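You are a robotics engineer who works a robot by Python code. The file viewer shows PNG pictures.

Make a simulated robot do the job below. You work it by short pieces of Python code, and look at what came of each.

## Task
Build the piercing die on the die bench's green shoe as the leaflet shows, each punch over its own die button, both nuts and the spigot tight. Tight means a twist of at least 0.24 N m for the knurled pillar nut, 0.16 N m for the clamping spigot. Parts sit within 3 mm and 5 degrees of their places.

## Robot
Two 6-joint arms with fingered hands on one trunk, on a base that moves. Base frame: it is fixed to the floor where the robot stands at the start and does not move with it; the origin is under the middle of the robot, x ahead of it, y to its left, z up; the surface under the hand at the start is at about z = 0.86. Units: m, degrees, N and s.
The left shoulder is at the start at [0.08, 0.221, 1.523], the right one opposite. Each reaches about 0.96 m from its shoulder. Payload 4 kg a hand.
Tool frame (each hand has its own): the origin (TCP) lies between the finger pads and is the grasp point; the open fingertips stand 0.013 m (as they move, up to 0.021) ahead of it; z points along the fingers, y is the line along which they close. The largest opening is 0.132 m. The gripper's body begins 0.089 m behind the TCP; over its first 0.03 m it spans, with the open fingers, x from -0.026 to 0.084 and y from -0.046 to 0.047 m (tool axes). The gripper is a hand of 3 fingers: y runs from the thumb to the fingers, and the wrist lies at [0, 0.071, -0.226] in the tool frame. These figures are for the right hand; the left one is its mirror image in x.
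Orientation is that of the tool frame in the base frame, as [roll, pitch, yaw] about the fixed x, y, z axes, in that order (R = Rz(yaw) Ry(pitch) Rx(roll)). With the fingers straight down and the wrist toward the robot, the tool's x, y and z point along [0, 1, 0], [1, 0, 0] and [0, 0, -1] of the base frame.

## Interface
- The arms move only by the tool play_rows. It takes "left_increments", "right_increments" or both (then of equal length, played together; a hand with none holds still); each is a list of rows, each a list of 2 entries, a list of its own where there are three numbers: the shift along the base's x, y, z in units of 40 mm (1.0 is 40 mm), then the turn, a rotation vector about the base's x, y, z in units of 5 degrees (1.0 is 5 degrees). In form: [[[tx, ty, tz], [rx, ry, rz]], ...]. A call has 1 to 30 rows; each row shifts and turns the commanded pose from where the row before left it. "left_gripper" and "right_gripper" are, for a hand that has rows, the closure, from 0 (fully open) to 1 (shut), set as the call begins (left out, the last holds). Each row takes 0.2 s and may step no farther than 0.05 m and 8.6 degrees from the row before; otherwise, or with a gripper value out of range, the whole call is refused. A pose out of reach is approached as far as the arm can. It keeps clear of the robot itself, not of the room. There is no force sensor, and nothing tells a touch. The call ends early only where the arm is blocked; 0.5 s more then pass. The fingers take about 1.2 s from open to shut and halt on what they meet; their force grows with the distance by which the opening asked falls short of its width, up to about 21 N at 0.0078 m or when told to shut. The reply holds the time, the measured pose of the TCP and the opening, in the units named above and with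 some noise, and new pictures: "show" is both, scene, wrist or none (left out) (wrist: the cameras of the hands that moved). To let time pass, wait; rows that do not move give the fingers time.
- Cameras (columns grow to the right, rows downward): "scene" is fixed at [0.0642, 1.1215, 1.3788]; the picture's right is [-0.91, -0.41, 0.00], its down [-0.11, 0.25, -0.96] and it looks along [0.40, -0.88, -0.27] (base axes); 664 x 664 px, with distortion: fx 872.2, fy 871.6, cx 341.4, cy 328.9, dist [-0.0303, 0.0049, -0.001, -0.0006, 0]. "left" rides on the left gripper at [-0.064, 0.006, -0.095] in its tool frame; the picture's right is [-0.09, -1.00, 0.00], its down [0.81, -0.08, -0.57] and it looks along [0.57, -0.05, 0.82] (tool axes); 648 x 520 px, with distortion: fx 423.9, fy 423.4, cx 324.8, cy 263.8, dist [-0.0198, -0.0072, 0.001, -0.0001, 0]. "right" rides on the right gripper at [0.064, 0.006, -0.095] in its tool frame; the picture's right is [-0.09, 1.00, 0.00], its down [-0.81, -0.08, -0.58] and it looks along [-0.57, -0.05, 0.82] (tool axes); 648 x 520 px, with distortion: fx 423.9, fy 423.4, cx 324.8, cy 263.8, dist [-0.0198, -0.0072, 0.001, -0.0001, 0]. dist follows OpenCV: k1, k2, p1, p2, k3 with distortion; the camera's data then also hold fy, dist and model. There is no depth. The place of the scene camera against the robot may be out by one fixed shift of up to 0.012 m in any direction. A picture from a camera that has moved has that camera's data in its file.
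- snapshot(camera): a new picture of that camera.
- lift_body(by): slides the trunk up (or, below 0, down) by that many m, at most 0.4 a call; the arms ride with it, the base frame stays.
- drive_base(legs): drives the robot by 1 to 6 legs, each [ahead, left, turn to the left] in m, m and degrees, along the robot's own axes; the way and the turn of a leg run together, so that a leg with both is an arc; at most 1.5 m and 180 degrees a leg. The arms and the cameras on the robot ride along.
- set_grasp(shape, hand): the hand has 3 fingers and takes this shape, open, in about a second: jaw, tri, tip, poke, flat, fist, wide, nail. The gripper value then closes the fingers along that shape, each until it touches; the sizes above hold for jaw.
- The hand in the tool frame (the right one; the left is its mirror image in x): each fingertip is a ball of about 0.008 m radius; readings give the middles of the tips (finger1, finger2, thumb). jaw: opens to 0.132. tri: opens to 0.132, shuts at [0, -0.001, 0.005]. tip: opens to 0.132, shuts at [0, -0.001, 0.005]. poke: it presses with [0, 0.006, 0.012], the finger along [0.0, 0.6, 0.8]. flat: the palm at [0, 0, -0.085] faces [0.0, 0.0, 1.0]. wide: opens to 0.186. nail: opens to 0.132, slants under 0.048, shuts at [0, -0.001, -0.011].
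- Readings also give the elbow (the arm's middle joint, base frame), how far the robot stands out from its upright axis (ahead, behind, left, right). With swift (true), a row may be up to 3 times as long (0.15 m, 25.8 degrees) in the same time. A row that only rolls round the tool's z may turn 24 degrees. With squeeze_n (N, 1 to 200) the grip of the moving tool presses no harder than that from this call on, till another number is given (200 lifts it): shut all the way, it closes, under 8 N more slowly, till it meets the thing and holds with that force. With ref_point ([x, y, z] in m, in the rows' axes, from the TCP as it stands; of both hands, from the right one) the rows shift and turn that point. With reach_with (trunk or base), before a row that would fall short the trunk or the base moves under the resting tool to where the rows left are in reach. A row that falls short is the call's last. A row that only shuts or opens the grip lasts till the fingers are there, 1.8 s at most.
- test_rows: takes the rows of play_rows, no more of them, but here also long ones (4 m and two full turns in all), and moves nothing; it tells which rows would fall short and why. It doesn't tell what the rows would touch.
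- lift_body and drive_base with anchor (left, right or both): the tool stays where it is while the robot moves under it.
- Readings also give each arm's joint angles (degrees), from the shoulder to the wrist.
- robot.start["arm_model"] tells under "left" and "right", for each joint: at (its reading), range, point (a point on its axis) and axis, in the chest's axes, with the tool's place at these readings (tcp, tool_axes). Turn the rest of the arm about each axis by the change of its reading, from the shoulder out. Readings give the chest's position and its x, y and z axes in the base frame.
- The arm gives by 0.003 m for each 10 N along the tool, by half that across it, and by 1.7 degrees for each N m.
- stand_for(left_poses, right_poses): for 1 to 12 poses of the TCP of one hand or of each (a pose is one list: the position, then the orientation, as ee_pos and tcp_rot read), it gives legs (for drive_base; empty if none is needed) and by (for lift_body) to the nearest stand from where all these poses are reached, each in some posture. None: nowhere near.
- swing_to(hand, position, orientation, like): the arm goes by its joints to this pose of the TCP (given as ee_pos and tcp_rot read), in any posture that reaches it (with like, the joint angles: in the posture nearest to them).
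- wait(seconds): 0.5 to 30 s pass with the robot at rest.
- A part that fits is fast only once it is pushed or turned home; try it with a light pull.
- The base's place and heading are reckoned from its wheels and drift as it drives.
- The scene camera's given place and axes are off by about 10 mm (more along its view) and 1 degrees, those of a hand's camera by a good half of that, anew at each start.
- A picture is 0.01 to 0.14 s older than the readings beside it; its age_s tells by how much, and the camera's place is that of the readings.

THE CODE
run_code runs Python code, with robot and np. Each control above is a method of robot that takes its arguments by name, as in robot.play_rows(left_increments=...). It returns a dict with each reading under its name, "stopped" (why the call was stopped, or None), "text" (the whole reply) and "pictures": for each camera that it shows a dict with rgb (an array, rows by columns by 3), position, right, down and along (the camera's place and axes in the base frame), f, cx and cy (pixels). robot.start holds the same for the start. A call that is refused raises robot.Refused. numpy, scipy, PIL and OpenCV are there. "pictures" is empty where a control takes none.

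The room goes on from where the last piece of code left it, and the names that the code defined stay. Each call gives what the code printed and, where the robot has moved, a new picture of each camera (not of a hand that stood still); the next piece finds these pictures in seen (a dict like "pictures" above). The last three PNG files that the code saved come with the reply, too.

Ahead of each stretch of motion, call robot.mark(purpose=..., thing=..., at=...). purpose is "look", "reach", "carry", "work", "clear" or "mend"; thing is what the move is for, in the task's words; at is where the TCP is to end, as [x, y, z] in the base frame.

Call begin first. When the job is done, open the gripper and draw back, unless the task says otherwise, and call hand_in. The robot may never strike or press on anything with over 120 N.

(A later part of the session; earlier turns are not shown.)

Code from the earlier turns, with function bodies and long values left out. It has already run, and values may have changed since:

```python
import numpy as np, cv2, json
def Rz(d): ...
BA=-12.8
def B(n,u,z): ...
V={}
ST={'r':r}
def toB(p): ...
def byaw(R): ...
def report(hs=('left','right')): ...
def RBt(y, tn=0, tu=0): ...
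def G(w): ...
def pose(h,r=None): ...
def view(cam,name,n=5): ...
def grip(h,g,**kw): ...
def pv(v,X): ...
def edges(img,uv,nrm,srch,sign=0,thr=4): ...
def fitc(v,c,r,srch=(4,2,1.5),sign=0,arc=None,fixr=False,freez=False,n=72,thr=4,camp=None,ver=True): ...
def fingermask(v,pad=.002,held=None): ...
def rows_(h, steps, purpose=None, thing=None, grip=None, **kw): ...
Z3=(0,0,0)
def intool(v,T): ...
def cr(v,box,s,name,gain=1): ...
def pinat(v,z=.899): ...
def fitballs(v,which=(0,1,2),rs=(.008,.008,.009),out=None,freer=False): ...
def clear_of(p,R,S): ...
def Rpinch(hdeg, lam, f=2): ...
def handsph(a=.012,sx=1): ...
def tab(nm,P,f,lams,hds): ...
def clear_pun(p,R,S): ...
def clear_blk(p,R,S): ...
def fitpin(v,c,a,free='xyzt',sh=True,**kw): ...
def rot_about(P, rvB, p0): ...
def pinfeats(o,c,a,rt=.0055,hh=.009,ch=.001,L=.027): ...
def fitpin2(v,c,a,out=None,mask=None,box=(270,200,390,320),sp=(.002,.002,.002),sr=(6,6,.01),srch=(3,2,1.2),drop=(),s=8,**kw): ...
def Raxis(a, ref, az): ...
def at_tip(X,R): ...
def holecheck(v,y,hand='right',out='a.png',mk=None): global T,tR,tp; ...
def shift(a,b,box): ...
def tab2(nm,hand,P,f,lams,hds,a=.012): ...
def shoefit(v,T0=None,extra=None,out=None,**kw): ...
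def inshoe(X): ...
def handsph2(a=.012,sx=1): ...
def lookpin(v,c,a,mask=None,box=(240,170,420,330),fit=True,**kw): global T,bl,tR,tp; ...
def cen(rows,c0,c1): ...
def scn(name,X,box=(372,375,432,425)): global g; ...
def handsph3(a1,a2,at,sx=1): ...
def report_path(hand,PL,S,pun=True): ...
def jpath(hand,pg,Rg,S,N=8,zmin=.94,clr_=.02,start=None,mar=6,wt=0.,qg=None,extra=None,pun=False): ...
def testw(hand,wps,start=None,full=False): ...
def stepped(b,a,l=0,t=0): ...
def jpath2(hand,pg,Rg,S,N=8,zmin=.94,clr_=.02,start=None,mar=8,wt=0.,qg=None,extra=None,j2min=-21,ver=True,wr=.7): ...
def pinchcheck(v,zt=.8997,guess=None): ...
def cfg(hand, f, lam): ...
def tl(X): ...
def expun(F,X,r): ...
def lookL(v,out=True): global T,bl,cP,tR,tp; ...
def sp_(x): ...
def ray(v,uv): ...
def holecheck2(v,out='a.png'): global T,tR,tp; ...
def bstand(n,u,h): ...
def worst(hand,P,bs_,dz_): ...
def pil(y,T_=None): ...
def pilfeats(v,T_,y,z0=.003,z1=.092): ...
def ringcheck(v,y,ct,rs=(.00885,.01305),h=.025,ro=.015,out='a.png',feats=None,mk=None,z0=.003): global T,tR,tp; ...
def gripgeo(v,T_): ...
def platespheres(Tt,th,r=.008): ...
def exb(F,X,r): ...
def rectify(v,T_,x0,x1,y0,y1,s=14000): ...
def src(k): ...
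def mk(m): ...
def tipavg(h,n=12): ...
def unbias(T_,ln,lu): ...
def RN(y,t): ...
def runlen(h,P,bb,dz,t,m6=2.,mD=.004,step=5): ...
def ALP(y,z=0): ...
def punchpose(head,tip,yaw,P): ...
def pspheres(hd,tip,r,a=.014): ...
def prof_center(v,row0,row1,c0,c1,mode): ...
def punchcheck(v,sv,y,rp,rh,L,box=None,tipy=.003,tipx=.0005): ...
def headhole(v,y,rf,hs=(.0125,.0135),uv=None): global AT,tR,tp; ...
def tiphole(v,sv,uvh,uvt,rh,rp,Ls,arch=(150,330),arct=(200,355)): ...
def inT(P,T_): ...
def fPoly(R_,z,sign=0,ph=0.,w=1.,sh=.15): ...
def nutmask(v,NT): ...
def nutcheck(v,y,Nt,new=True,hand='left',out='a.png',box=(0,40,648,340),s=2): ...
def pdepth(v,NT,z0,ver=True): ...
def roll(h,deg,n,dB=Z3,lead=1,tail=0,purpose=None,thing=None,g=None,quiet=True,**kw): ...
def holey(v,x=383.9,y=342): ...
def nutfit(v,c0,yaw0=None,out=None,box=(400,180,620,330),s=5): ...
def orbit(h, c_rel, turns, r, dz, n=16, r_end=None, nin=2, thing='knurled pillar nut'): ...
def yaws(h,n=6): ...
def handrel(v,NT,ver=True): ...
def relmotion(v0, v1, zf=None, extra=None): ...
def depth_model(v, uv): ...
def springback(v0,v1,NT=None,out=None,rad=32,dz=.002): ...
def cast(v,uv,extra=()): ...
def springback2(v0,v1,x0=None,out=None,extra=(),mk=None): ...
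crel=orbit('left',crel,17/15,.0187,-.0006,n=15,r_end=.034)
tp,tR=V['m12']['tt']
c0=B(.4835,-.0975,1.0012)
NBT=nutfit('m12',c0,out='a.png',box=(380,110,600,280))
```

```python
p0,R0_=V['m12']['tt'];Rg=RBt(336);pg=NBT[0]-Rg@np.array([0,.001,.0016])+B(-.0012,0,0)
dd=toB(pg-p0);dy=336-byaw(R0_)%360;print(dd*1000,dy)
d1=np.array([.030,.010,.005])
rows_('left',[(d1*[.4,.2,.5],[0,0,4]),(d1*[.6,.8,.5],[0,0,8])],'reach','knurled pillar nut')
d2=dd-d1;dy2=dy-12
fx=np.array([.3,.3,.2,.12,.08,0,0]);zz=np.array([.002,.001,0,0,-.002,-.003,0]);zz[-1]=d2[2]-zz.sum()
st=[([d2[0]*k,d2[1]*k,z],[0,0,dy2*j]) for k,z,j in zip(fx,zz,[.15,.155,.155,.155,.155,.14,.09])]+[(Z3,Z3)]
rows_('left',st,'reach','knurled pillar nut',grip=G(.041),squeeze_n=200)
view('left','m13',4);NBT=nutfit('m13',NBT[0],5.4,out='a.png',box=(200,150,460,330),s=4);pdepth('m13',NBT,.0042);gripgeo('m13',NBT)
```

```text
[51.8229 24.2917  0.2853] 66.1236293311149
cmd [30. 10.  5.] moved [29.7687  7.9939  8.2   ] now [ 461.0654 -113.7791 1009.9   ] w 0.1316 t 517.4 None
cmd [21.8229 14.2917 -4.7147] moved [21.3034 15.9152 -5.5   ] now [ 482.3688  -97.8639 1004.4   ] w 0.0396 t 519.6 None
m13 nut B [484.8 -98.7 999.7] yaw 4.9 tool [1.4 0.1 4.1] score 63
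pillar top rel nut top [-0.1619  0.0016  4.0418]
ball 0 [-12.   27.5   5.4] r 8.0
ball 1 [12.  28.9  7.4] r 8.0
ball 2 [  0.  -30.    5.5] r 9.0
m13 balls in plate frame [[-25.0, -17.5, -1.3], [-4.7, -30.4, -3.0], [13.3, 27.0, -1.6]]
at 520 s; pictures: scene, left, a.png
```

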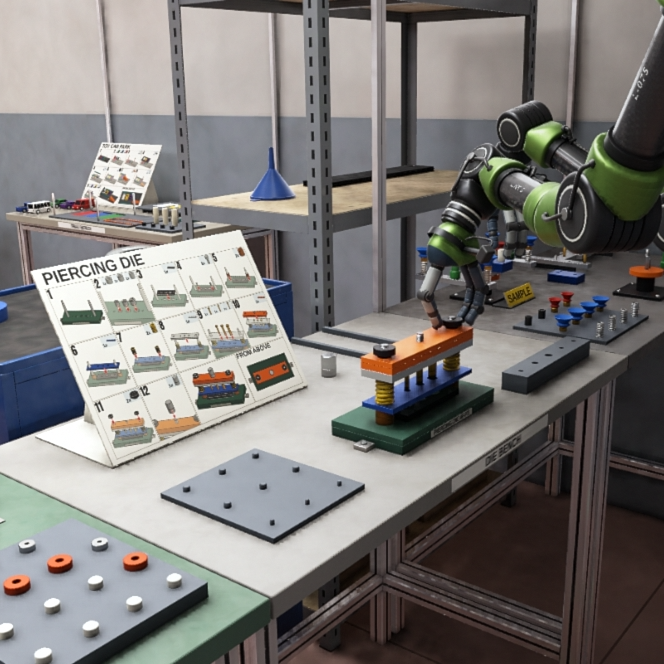

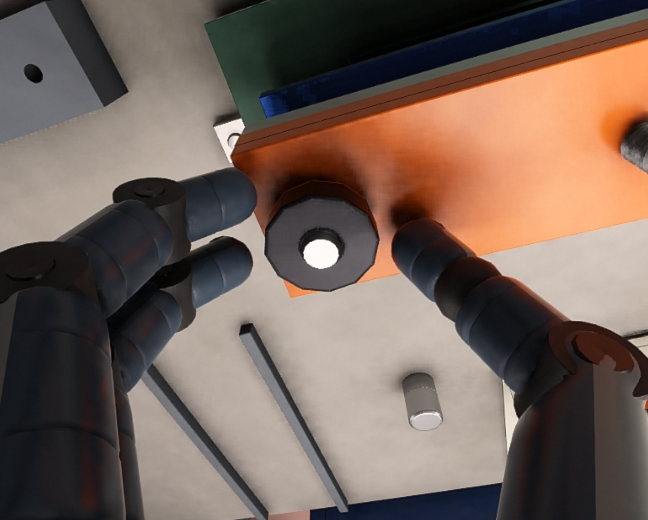

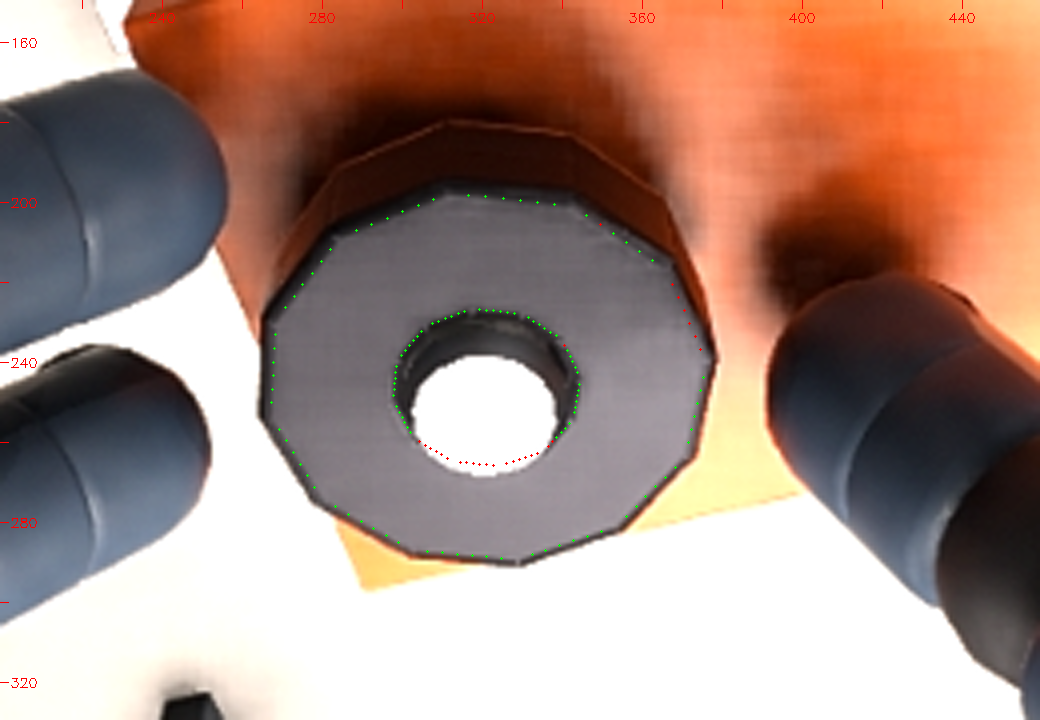

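```python
tp,tR=V['m13']['tt'];d=toB(tR@(intool('m13',NBT)[0]-np.array([0,.0008,.0014])));print(d*1000)
rows_('left',[(d*.6,Z3),(d*.4,Z3),(Z3,Z3)],'reach','knurled pillar nut')
view('left','m14',3);NBT=nutfit('m14',NBT[0],5.0)
roll('left',-38,6,lead=1,purpose='work',thing='knurled pillar nut',g=1,squeeze_n=200)
print(ST['r']['left_fingertips'],byaw(V['m14']['tt'][1])%360)
view('left','m15',8);cr('m15',(200,150,460,330),4,'a.png',1.8)
view('scene','S129',8);cr('S129',(420,290,480,340),16,'b.png',1.4)
```

```text
[ 1.6147  0.0757 -2.6978]
cmd [ 1.6147  0.0757 -2.6978] moved [ 1.3431  0.4077 -1.1   ] now [ 483.7118  -97.4562 1003.3   ] w 0.0412 t 520.3 None
m14 nut B [ 484.1  -97.9 1000.8] yaw 5.0 tool [-0.9  0.8  2.1] score 64
-38: yaw 298.3 [ 485.1  -98.3 1002.9] w 0.0187 j6,7 [-84.6, -115.5] dt 2.6 None
[[-0.0125, 0.017, 0.0042], [0.0124, 0.0155, 0.0052], [-0.0002, -0.0162, 0.0024]] 335.90434868780153
at 523 s; pictures: scene, left, a.png, b.png
```

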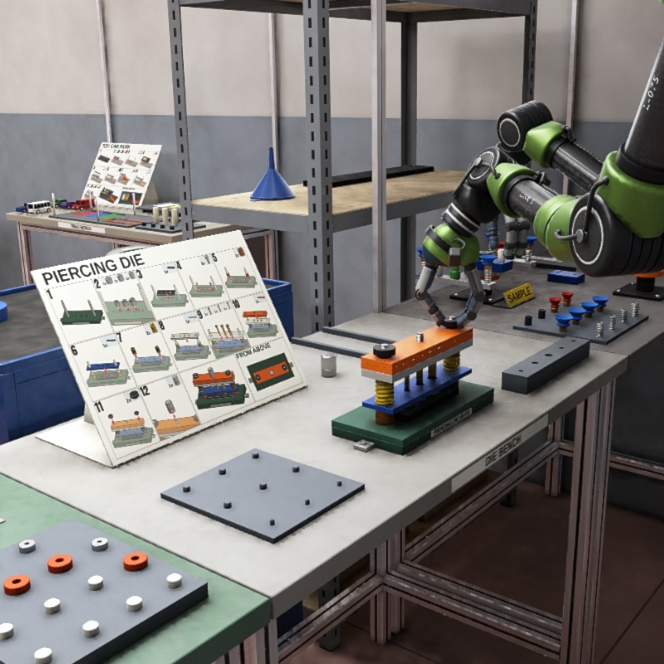

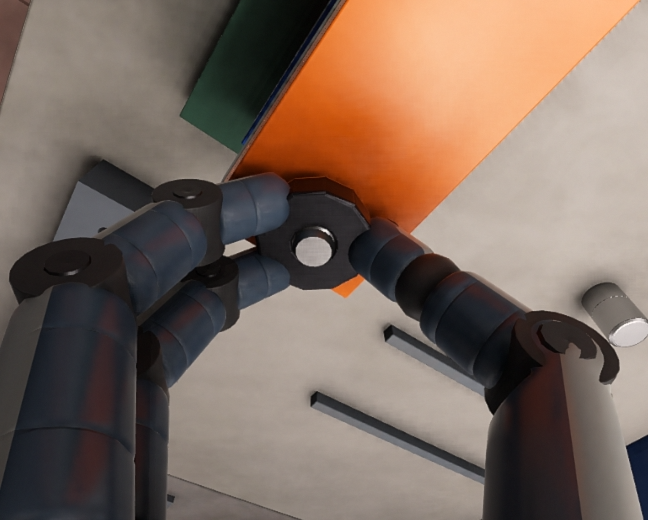

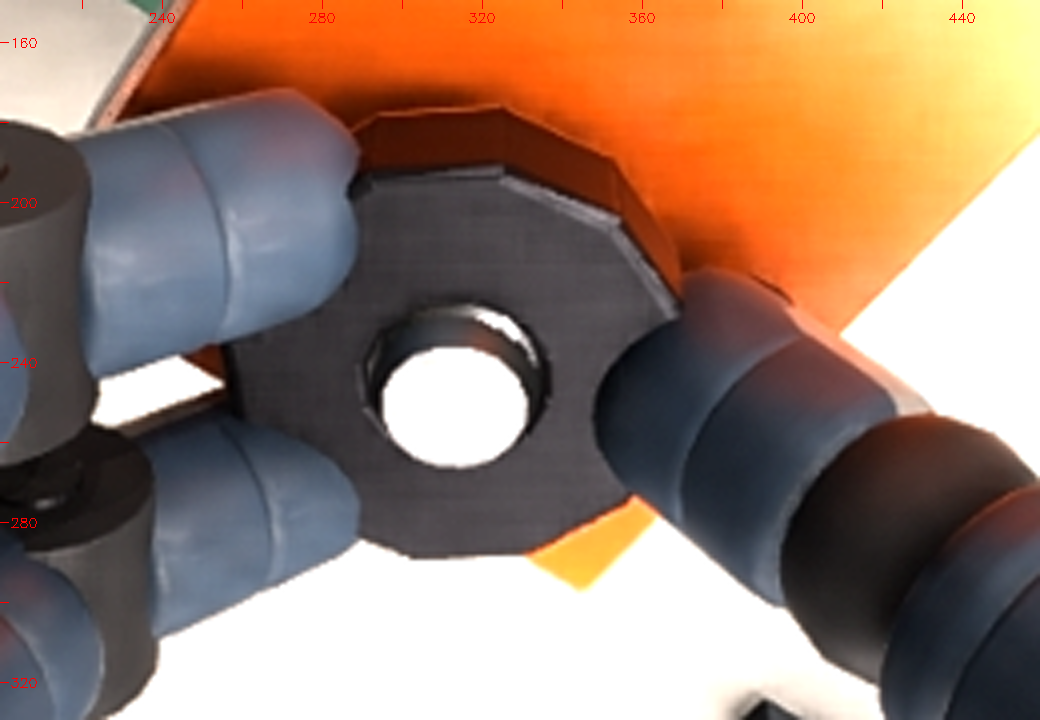

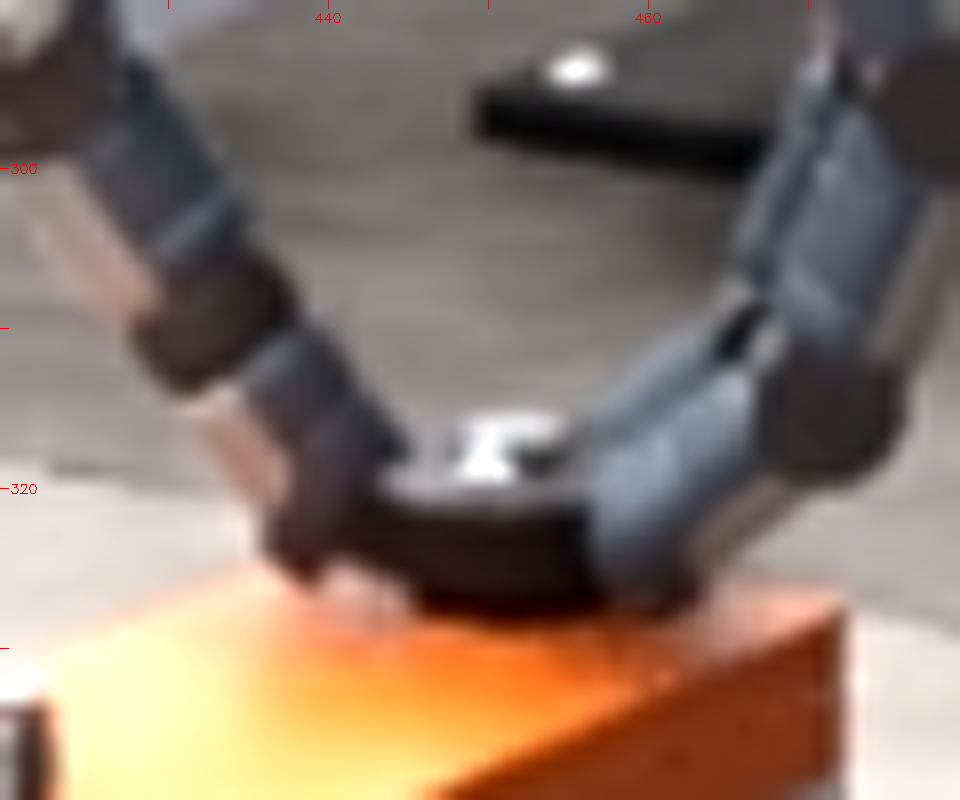

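```python
roll('left',-26,4,lead=0,tail=1,purpose='work',thing='knurled pillar nut')
print(ST['r']['left_fingertips'])
view('left','m16',8);cr('m16',(200,150,460,330),4,'a.png',1.8)
view('scene','S130',8);cr('S130',(420,290,480,340),16,'b.png',1.4)
```

```text
-26: yaw 272.1 [ 486.5 -100.  1002.9] w 0.0191 j6,7 [-71.5, -140.3] dt 1.4 None
[[-0.0125, 0.017, 0.0042], [0.0117, 0.0159, 0.0056], [0.0008, -0.0142, 0.0014]]
at 525 s; pictures: scene, left, a.png, b.png
```

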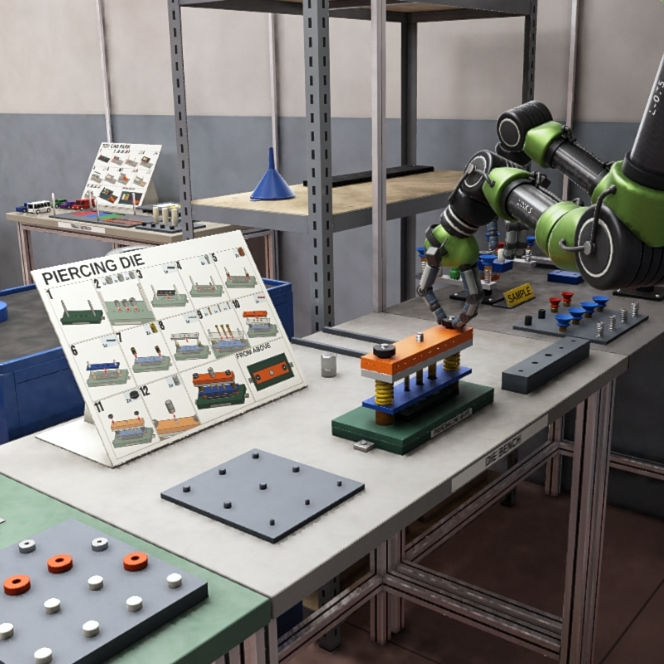

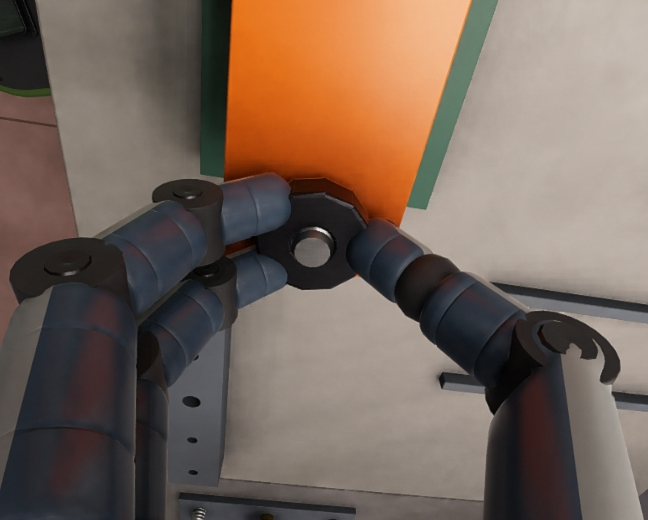

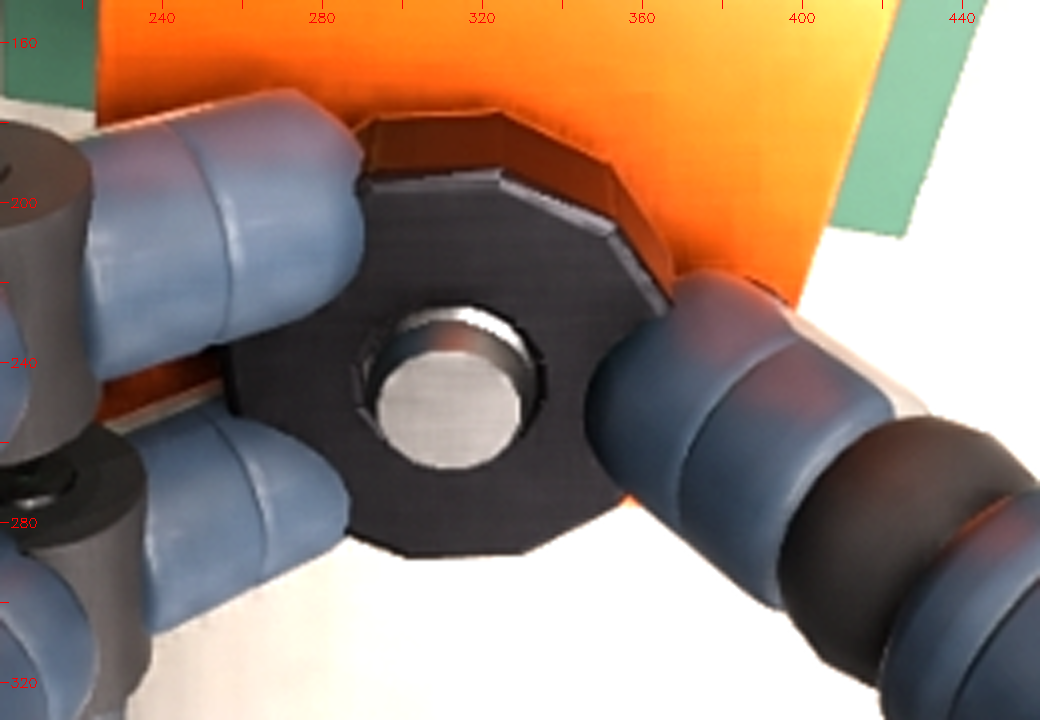

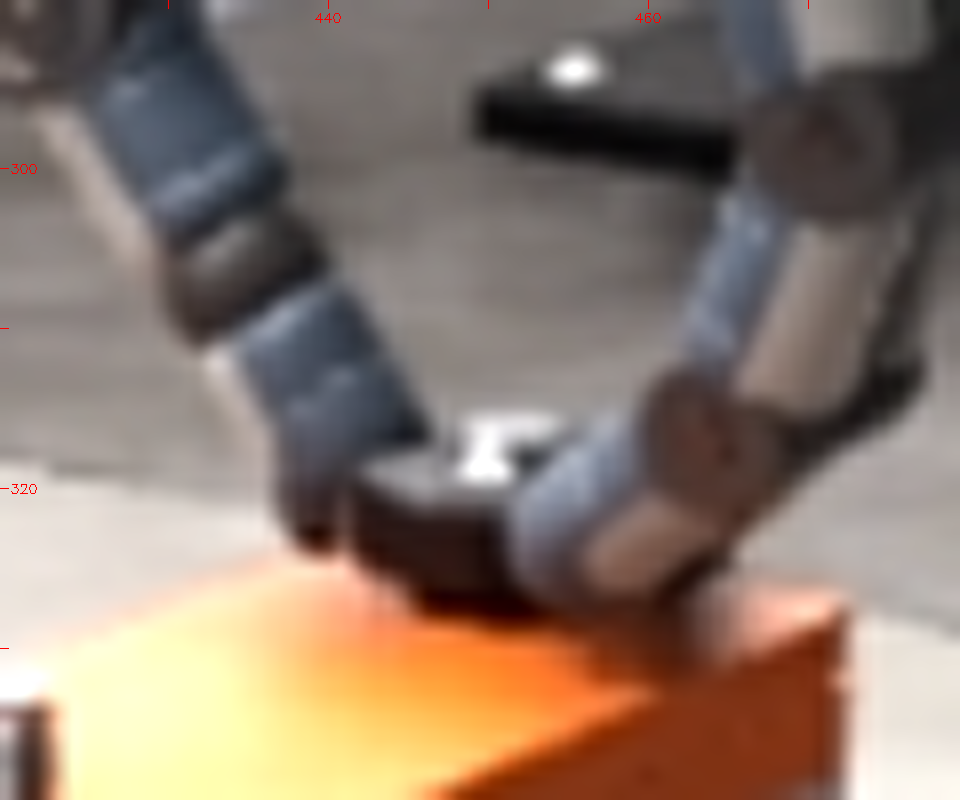

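```python
roll('left',-22,4,lead=0,tail=1,purpose='work',thing='knurled pillar nut')
print(ST['r']['left_fingertips'])
view('left','m17',8);cr('m17',(200,150,460,330),4,'a.png',1.8)
grip('left',G(.042))
view('left','m18',8);NBT=nutfit('m18',NBT[0],None,out='b.png',box=(200,150,460,330),s=4);pdepth('m18',NBT,.0042)
EX=[(-.014,.014,-.109,-.081,.105,.1165)]
def rackmask(m): m[300:,:330]=1;m[480:]=1
x=springback2('m17','m18',extra=EX,out='c.png');x=springback2('m18','m17',extra=EX)
```

```text
-22: yaw 250.5 [ 486.  -100.5 1003.7] w 0.019 j6,7 [-65.1, -165.3] dt 1.8 None
[[-0.0117, 0.0155, 0.0043], [0.0117, 0.0159, 0.0056], [-0.0004, -0.0164, 0.0014]]
w 0.0415 [[-0.012, 0.0288, 0.0043], [0.012, 0.029, 0.0045], [0.0, -0.03, 0.0037]] None 527.1
m18 nut B [ 483.3  -97.  1003.9] yaw 22.0 tool [ 0.3  0.8 -2.1] score 32
pillar top rel nut top [ 0.0281 -0.0907  3.7509]
m17 m18 shift B mm [-1.03  2.56 -1.39] rot [ 0.357  0.101 -0.507] inl 963 1088 twist Nm 0.30
m18 m17 shift B mm [ 1.04 -2.53  1.43] rot [-0.354 -0.097  0.508] inl 928 1073 twist Nm -0.30
at 527 s; pictures: scene, left, a.png, b.png, c.png
```

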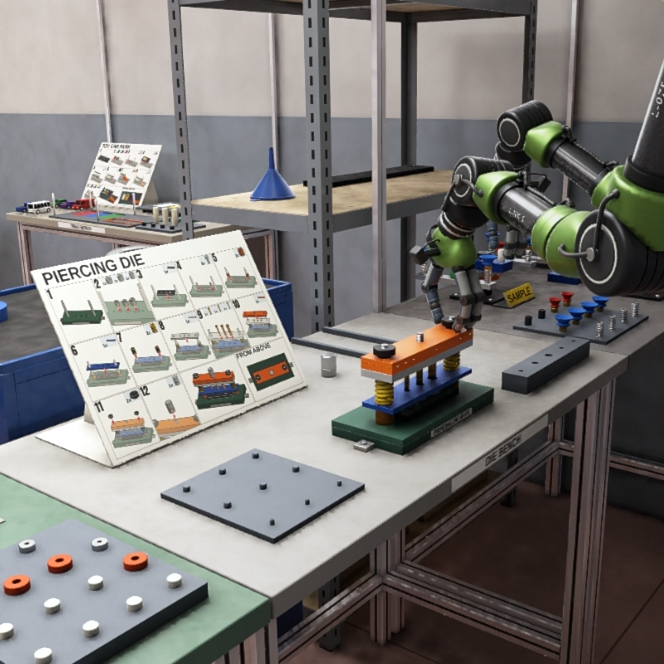

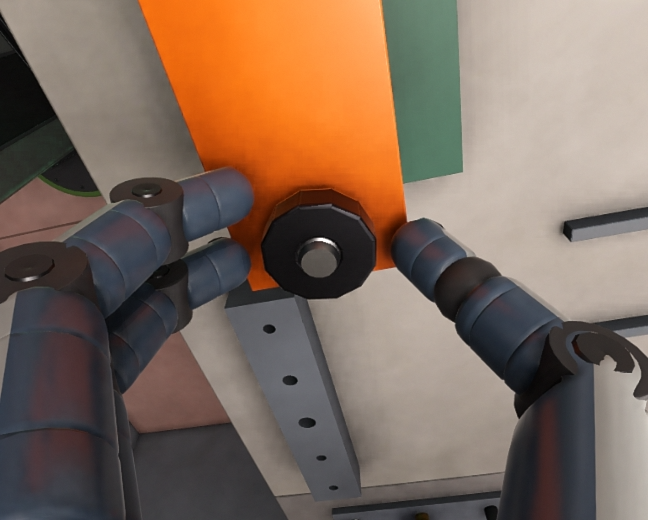

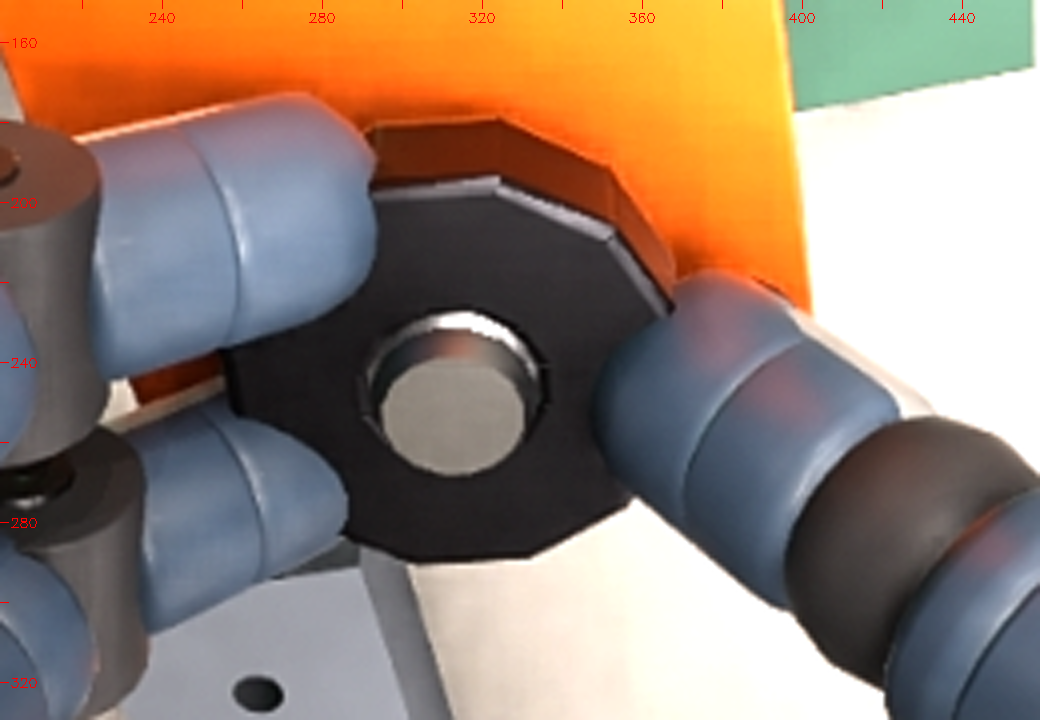

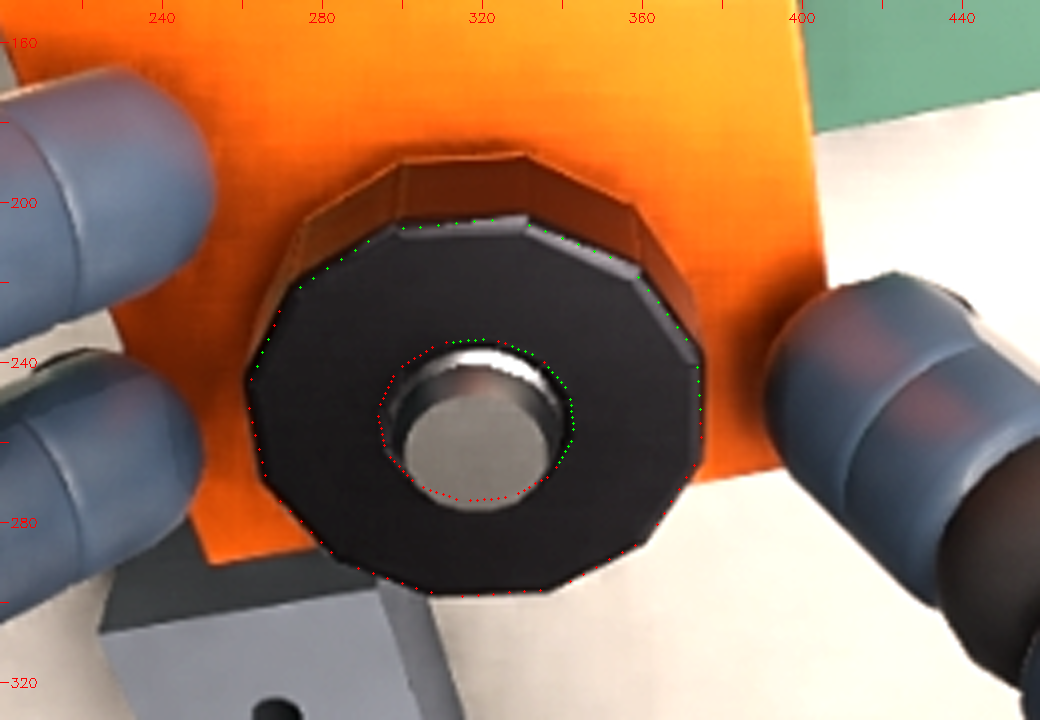

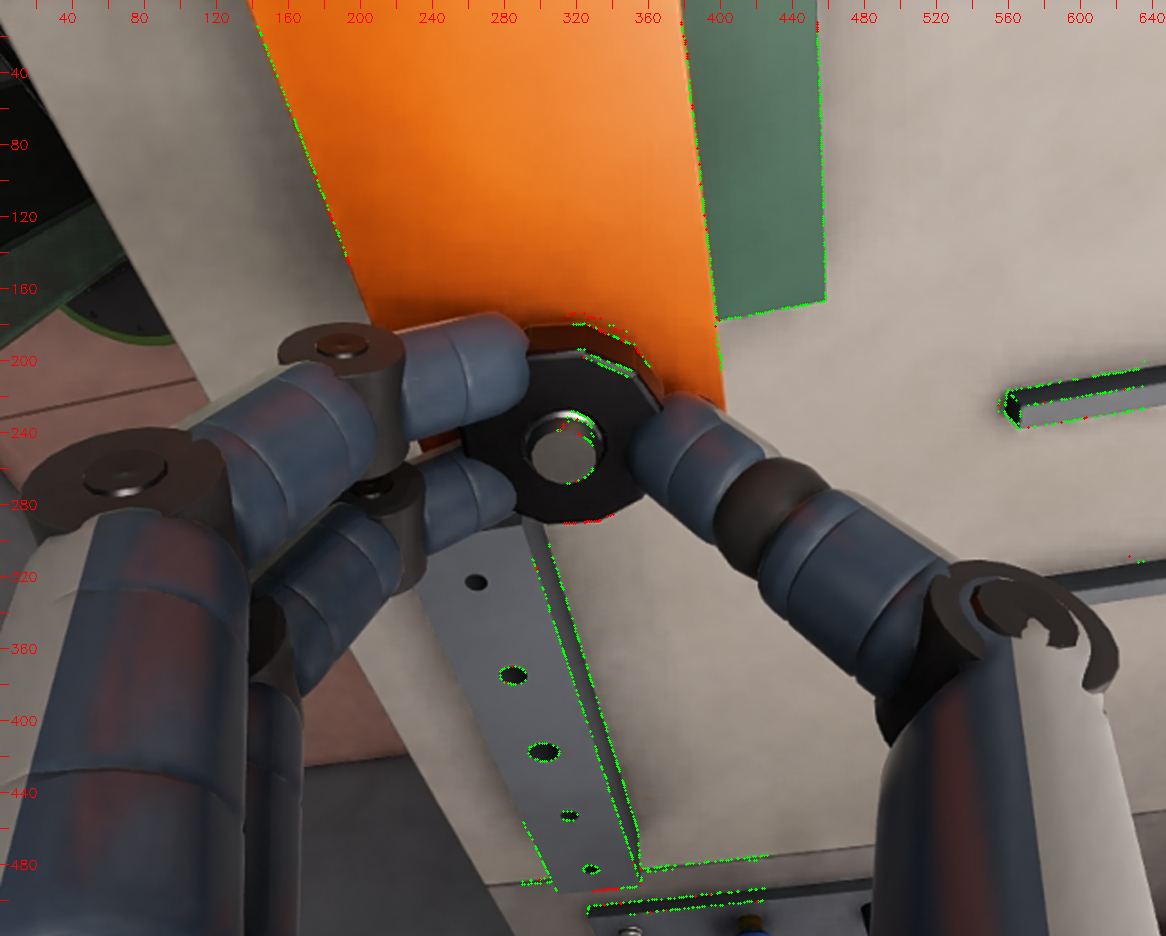

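```python
robot.mark(purpose='work',thing='knurled pillar nut',at=[float(x) for x in pose('left')[0]])
rw=[[list(map(float,B(.0003,0,.0013)/.04)),[0,0,1.2]]]+[[[0,0,0],[0,0,84/4/5]]]*4
print(robot.test_rows(left_increments=rw)['text'][:50])
ST['r']=robot.play_rows(left_increments=rw);report(['left'])
view('left','m19',6);NBT=nutfit('m19',B(.484,-.098,1.0005),20.5,out='a.png',box=(200,150,460,330),s=4);pdepth('m19',NBT,.0042);gripgeo('m19',NBT)
view('scene','S131',8);cr('S131',(420,290,480,340),16,'b.png',1.4)
```

```text
every row is in reach
left fingertips at the last 
left B [ 0.4854 -0.0969  1.0027] byaw 340.03 z [ 0.0029 -0.0005 -1.    ] w 0.0416 [-50.5, 26.0, 0.0, 71.6, -39.7, -107.6, -80.1]
t 528.8 stopped None base [-0.0115, -0.0525, -1.0] chest z 1.5428
m19 nut B [ 484.   -97.8 1000.4] yaw 18.9 tool [-1.   1.4  2.2] score 65
pillar top rel nut top [-0.1749  0.0073  4.2612]
ball 0 [-12.   28.7   6.1] r 8.0
ball 1 [12.  29.6  6.5] r 8.0
ball 2 [  0.  -30.6   5.3] r 9.0
m19 balls in plate frame [[-25.6, -14.3, -4.0], [-7.5, -30.1, -4.3], [20.9, 24.3, -3.0]]
at 529 s; pictures: scene, left, a.png, b.png
```

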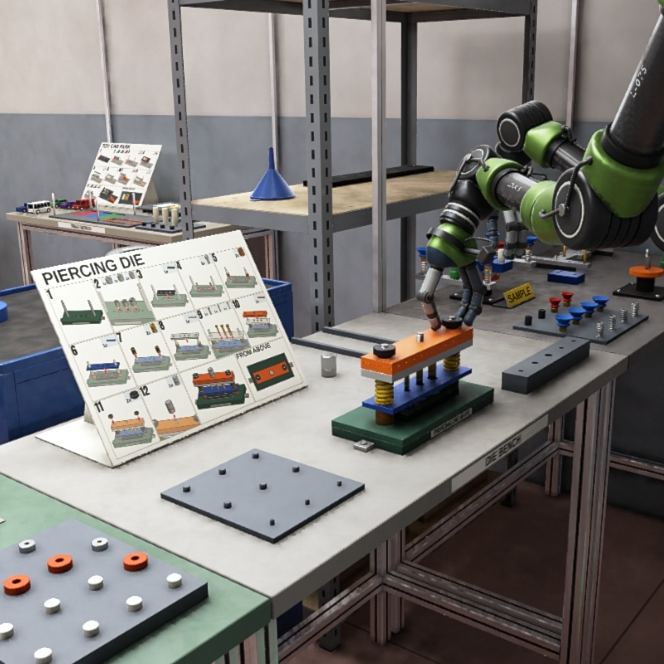

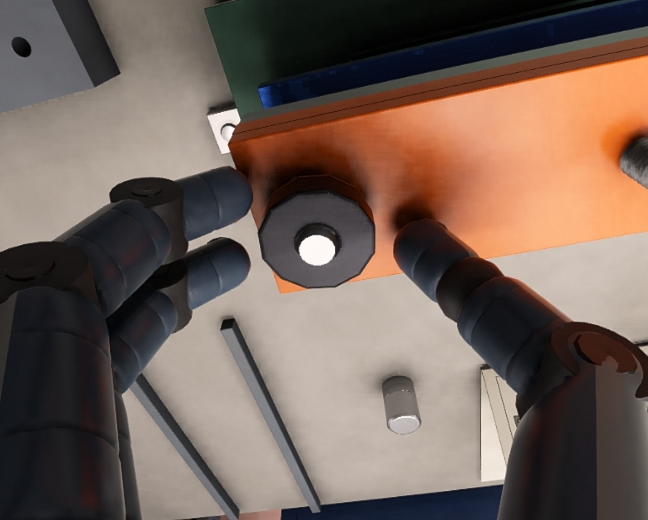

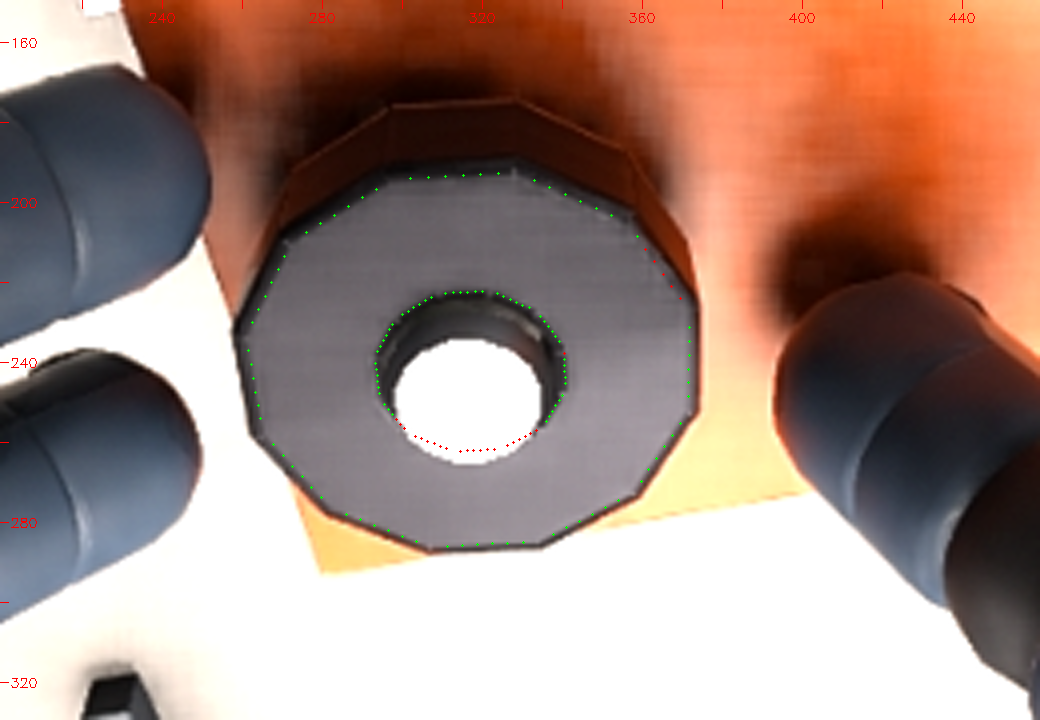

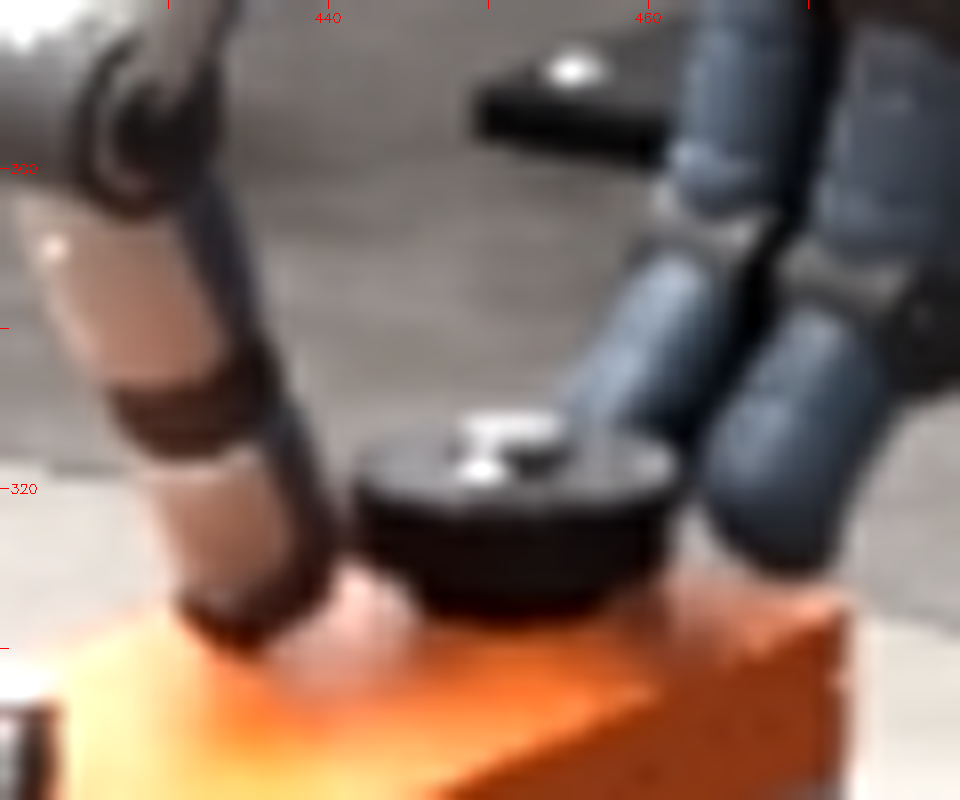

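```python
def phase(v,guess=None,out=None):
    # nut's flats against the hand, from its outline (upper and lower rims)
    tp,tR=V[v]['tt'];best=[];m=fingermask(v,.001)
    c,r,E=fitc(v,tp+tR@np.array([-.0005,.0015,-.003]),.00495,srch=(8,4,2,1.5),sign=-1,freez=True,ver=False)
    ct=tR.T@(c-tp);c0=c-[0,0,.0043]
    F=[fPoly(.0169,-.0007,0)];F2=fPoly(.0169,-.0092,0);k=(F2['N'][:,0]>-9)
    for ph in np.arange(0,30,1.):
        Q=Rz(BA+byaw(tR)+ph);sc=[]
        for f,side in ((F[0],1),(F2,-1)):
            X=c0+f['X']@Q.T;N=f['N']@Q.T;sel=((N@tR[:,0])*side>.3);uv=pv(v,X[sel]);nr=pv(v,X[sel]+N[sel]*1e-4)-uv;nr/=np.linalg.norm(nr,axis=1,keepdims=True)
            vis=m[uv[:,1].round().astype(int),uv[:,0].round().astype(int)]==0
            E,ok=edges(V[v]['rgb'],uv,nr,4,1,5);e=((E-uv)*nr).sum(1)[ok&vis]
            A=np.c_[nr[ok&vis],np.ones((ok&vis).sum())];sc.append(np.mean((e-A@np.linalg.lstsq(A,e,rcond=None)[0])**2) if len(e)>6 else 9)
        best.append(sum(sc))
    ph=int(np.argmin(best));print(v,'hand %.1f phase %d (rms2 %.3f) nut yaw mod 30: %.1f'%(byaw(tR)%360,ph,min(best),(byaw(tR)+ph)%30),'pillar top in tool',(ct*1000).round(1));return ph
for v in ('m14','m15','m16','m17','m18','m19','n19','n20','n21','n22','n23'): phase(v)
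roll('left',-22,4,lead=1,tail=0,purpose='work',thing='knurled pillar nut',g=1,squeeze_n=200)
view('left','m20',6);phase('m20');print(ST['r']['left_fingertips']);cr('m20',(200,150,460,330),4,'a.png',1.8)
```

```text
m14 hand 335.9 phase 29 (rms2 0.259) nut yaw mod 30: 4.9 pillar top in tool [-3.1  1.1 -4.8]
m15 hand 298.3 phase 10 (rms2 0.037) nut yaw mod 30: 8.3 pillar top in tool [-2.2  2.6 -4.3]
m16 hand 272.1 phase 9 (rms2 0.027) nut yaw mod 30: 11.1 pillar top in tool [-1.7  2.9 -3.9]
m17 hand 250.5 phase 9 (rms2 0.026) nut yaw mod 30: 19.5 pillar top in tool [-1.1  2.6 -3.7]
m18 hand 250.1 phase 24 (rms2 9.532) nut yaw mod 30: 4.1 pillar top in tool [-15.4   2.2 -26.5]
m19 hand 340.0 phase 13 (rms2 1.728) nut yaw mod 30: 23.0 pillar top in tool [-3.3  1.7 -5.1]
n19 hand 356.2 phase 6 (rms2 0.926) nut yaw mod 30: 2.2 pillar top in tool [-4.4  2.  -4. ]
n20 hand 332.2 phase 29 (rms2 0.149) nut yaw mod 30: 1.2 pillar top in tool [-5.2  1.3 -6.2]
n21 hand 332.1 phase 2 (rms2 0.818) nut yaw mod 30: 4.1 pillar top in tool [-2.5  1.1 -6.3]
n22 hand 296.8 phase 5 (rms2 0.033) nut yaw mod 30: 1.8 pillar top in tool [-2.7  1.1 -5.7]
n23 hand 296.3 phase 4 (rms2 0.028) nut yaw mod 30: 0.3 pillar top in tool [-0.   1.6 -5.2]
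-22: yaw 318.1 [ 488.1 -100.7 1001. ] w 0.0229 j6,7 [-95.6, -98.3] dt 2.5 None
m20 hand 318.1 phase 26 (rms2 0.112) nut yaw mod 30: 14.1 pillar top in tool [-5.7  2.8 -5.1]
[[-0.0118, 0.0201, 0.0051], [0.0117, 0.014, 0.0029], [-0.0001, -0.017, 0.0039]]
at 531 s; pictures: scene, left, a.png
```

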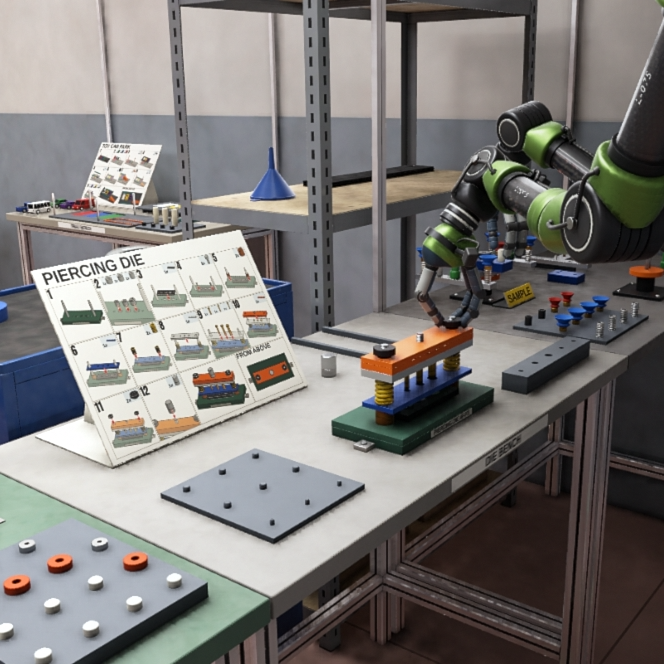

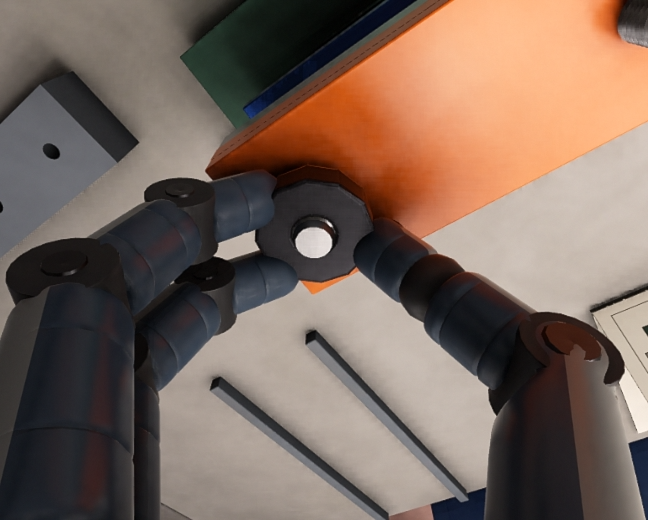

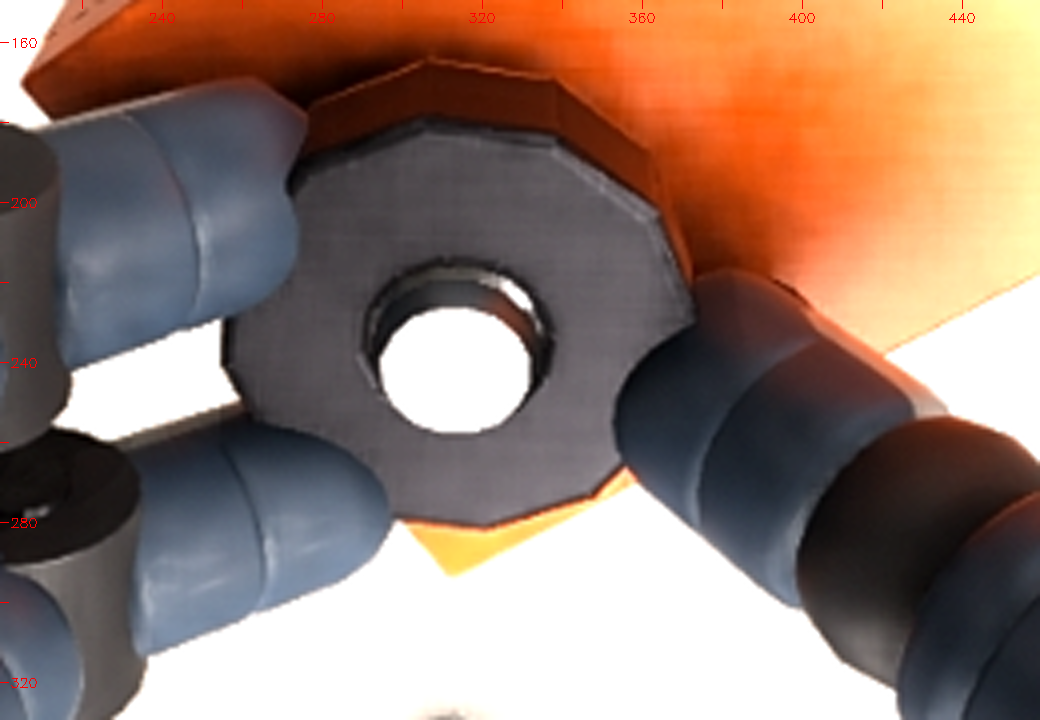

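```python
roll('left',-22,4,lead=0,tail=0,purpose='work',thing='knurled pillar nut')
view('left','m21',6);phase('m21');print(ST['r']['left_fingertips']);cr('m21',(200,150,460,330),4,'a.png',1.8)
```

```text
-22: yaw 296.3 [ 488.7 -102.2 1002.2] w 0.0198 j6,7 [-83.4, -117.0] dt 1.3 None
m21 hand 296.3 phase 13 (rms2 0.020) nut yaw mod 30: 9.3 pillar top in tool [-6.4  3.1 -4.7]
[[-0.0118, 0.0201, 0.0051], [0.0117, 0.0112, 0.0021], [0.0002, -0.0138, 0.0024]]
at 533 s; pictures: scene, left, a.png
```

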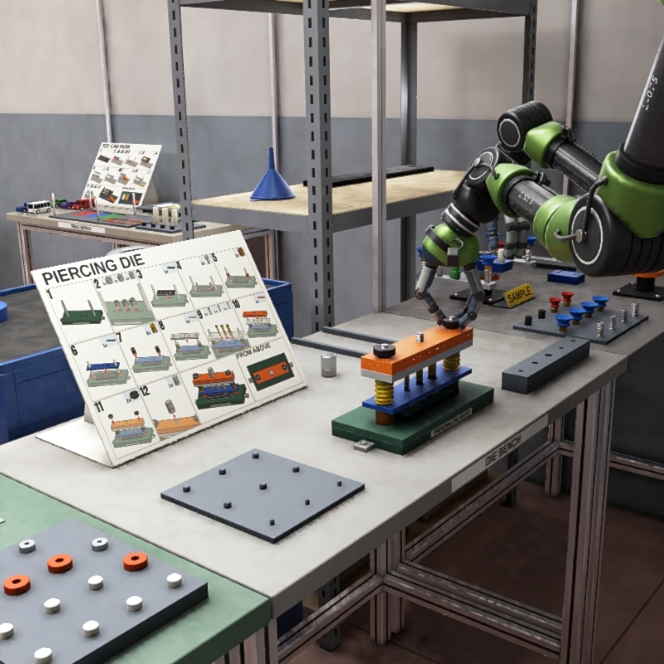

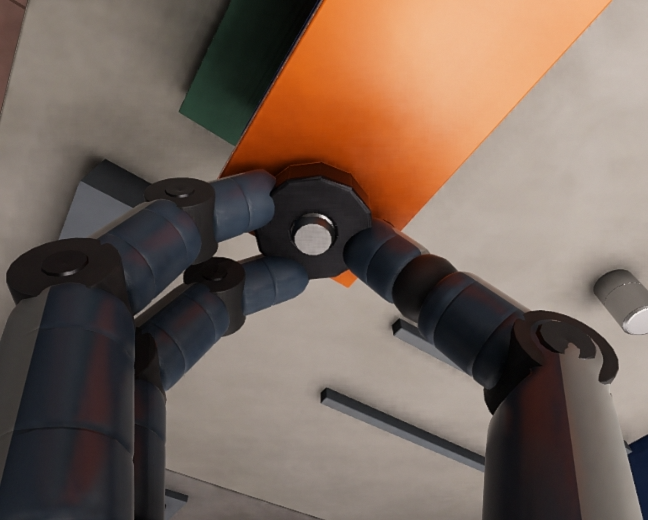

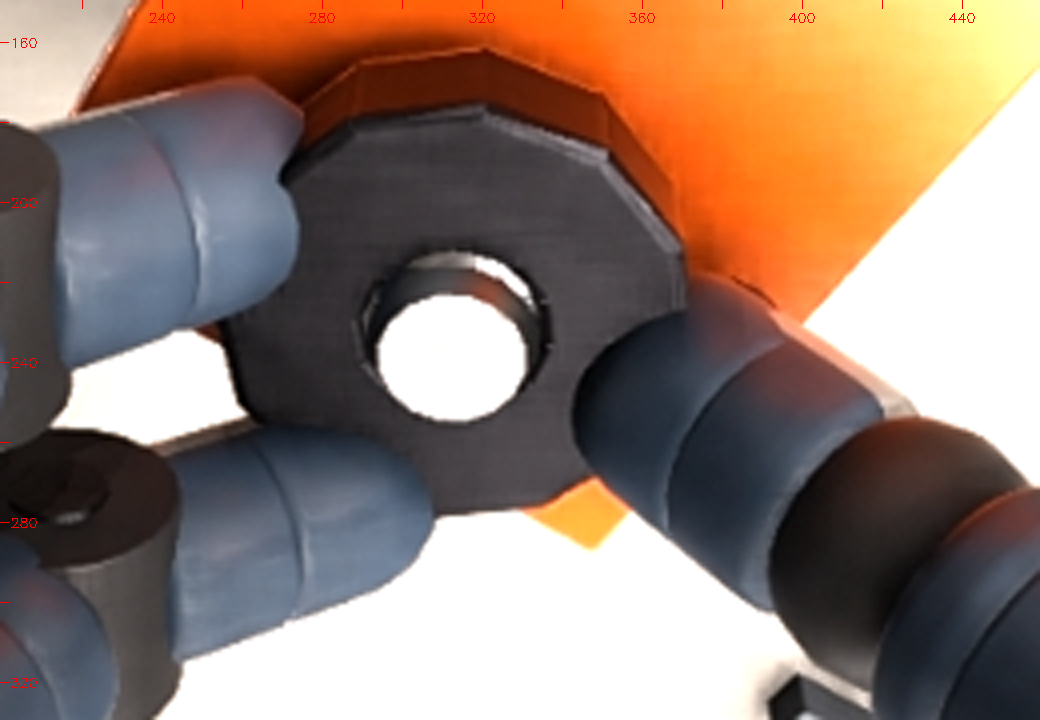

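```python
robot.mark(purpose='clear',thing='knurled pillar nut',at=[float(x) for x in pose('left')[0]])
grip('left',G(.042))
view('left','m22',8);NBT=nutfit('m22',NBT[0],9,out='b.png',box=(200,150,460,330),s=4);pdepth('m22',NBT,.0042);phase('m22')
x=springback2('m21','m22',extra=EX,out='c.png');x2=springback2('m22','m21',extra=EX)
def nut_torque(v0,x,axis):
    tp,tR=V[v0]['tt'];F=-x[:3]/np.array([.00015,.00015,.0003]);M=-np.degrees(x[5])/1.7;r=tp-axis
    print('force on hand B',toB(F).round(1),'M at tcp %.3f'%M,'about the axis %.3f'%(M+r[0]*F[1]-r[1]*F[0]),'r mm',(toB(r)*1000).round(1))
tp1,tR1=V['m22']['tt'];rel=NBT[0]-tp1;nut_torque('m21',x,V['m21']['tt'][0]+x[:3]+rel)
view('scene','S132',8);cr('S132',(355,305,485,395),9,'a.png',1.3)
```

```text
w 0.0429 [[-0.0108, 0.0286, 0.0054], [0.0119, 0.0299, 0.005], [-0.0004, -0.0299, 0.0045]] None 534.4
m22 nut B [ 483.3  -99.1 1001.5] yaw 18.8 tool [0.3 2.3 1.1] score 32
pillar top rel nut top [-0.1212  0.1589  4.1556]
m22 hand 296.1 phase 25 (rms2 0.106) nut yaw mod 30: 21.1 pillar top in tool [-1.4  2.6 -5.3]
m21 m22 shift B mm [-2.76  2.96 -0.42] rot [ 0.167 -0.002 -0.201] inl 820 1451 twist Nm 0.12
m22 m21 shift B mm [ 3.77  0.19 -0.67] rot [-0.918  0.364 -0.04 ] inl 768 1424 twist Nm 0.02
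force on hand B [ 18.4 -19.8   1.4] M at tcp 0.119 about the axis 0.055 r mm [ 4.7 -1.6  1.5]
at 534 s; pictures: scene, left, b.png, c.png, a.png
```

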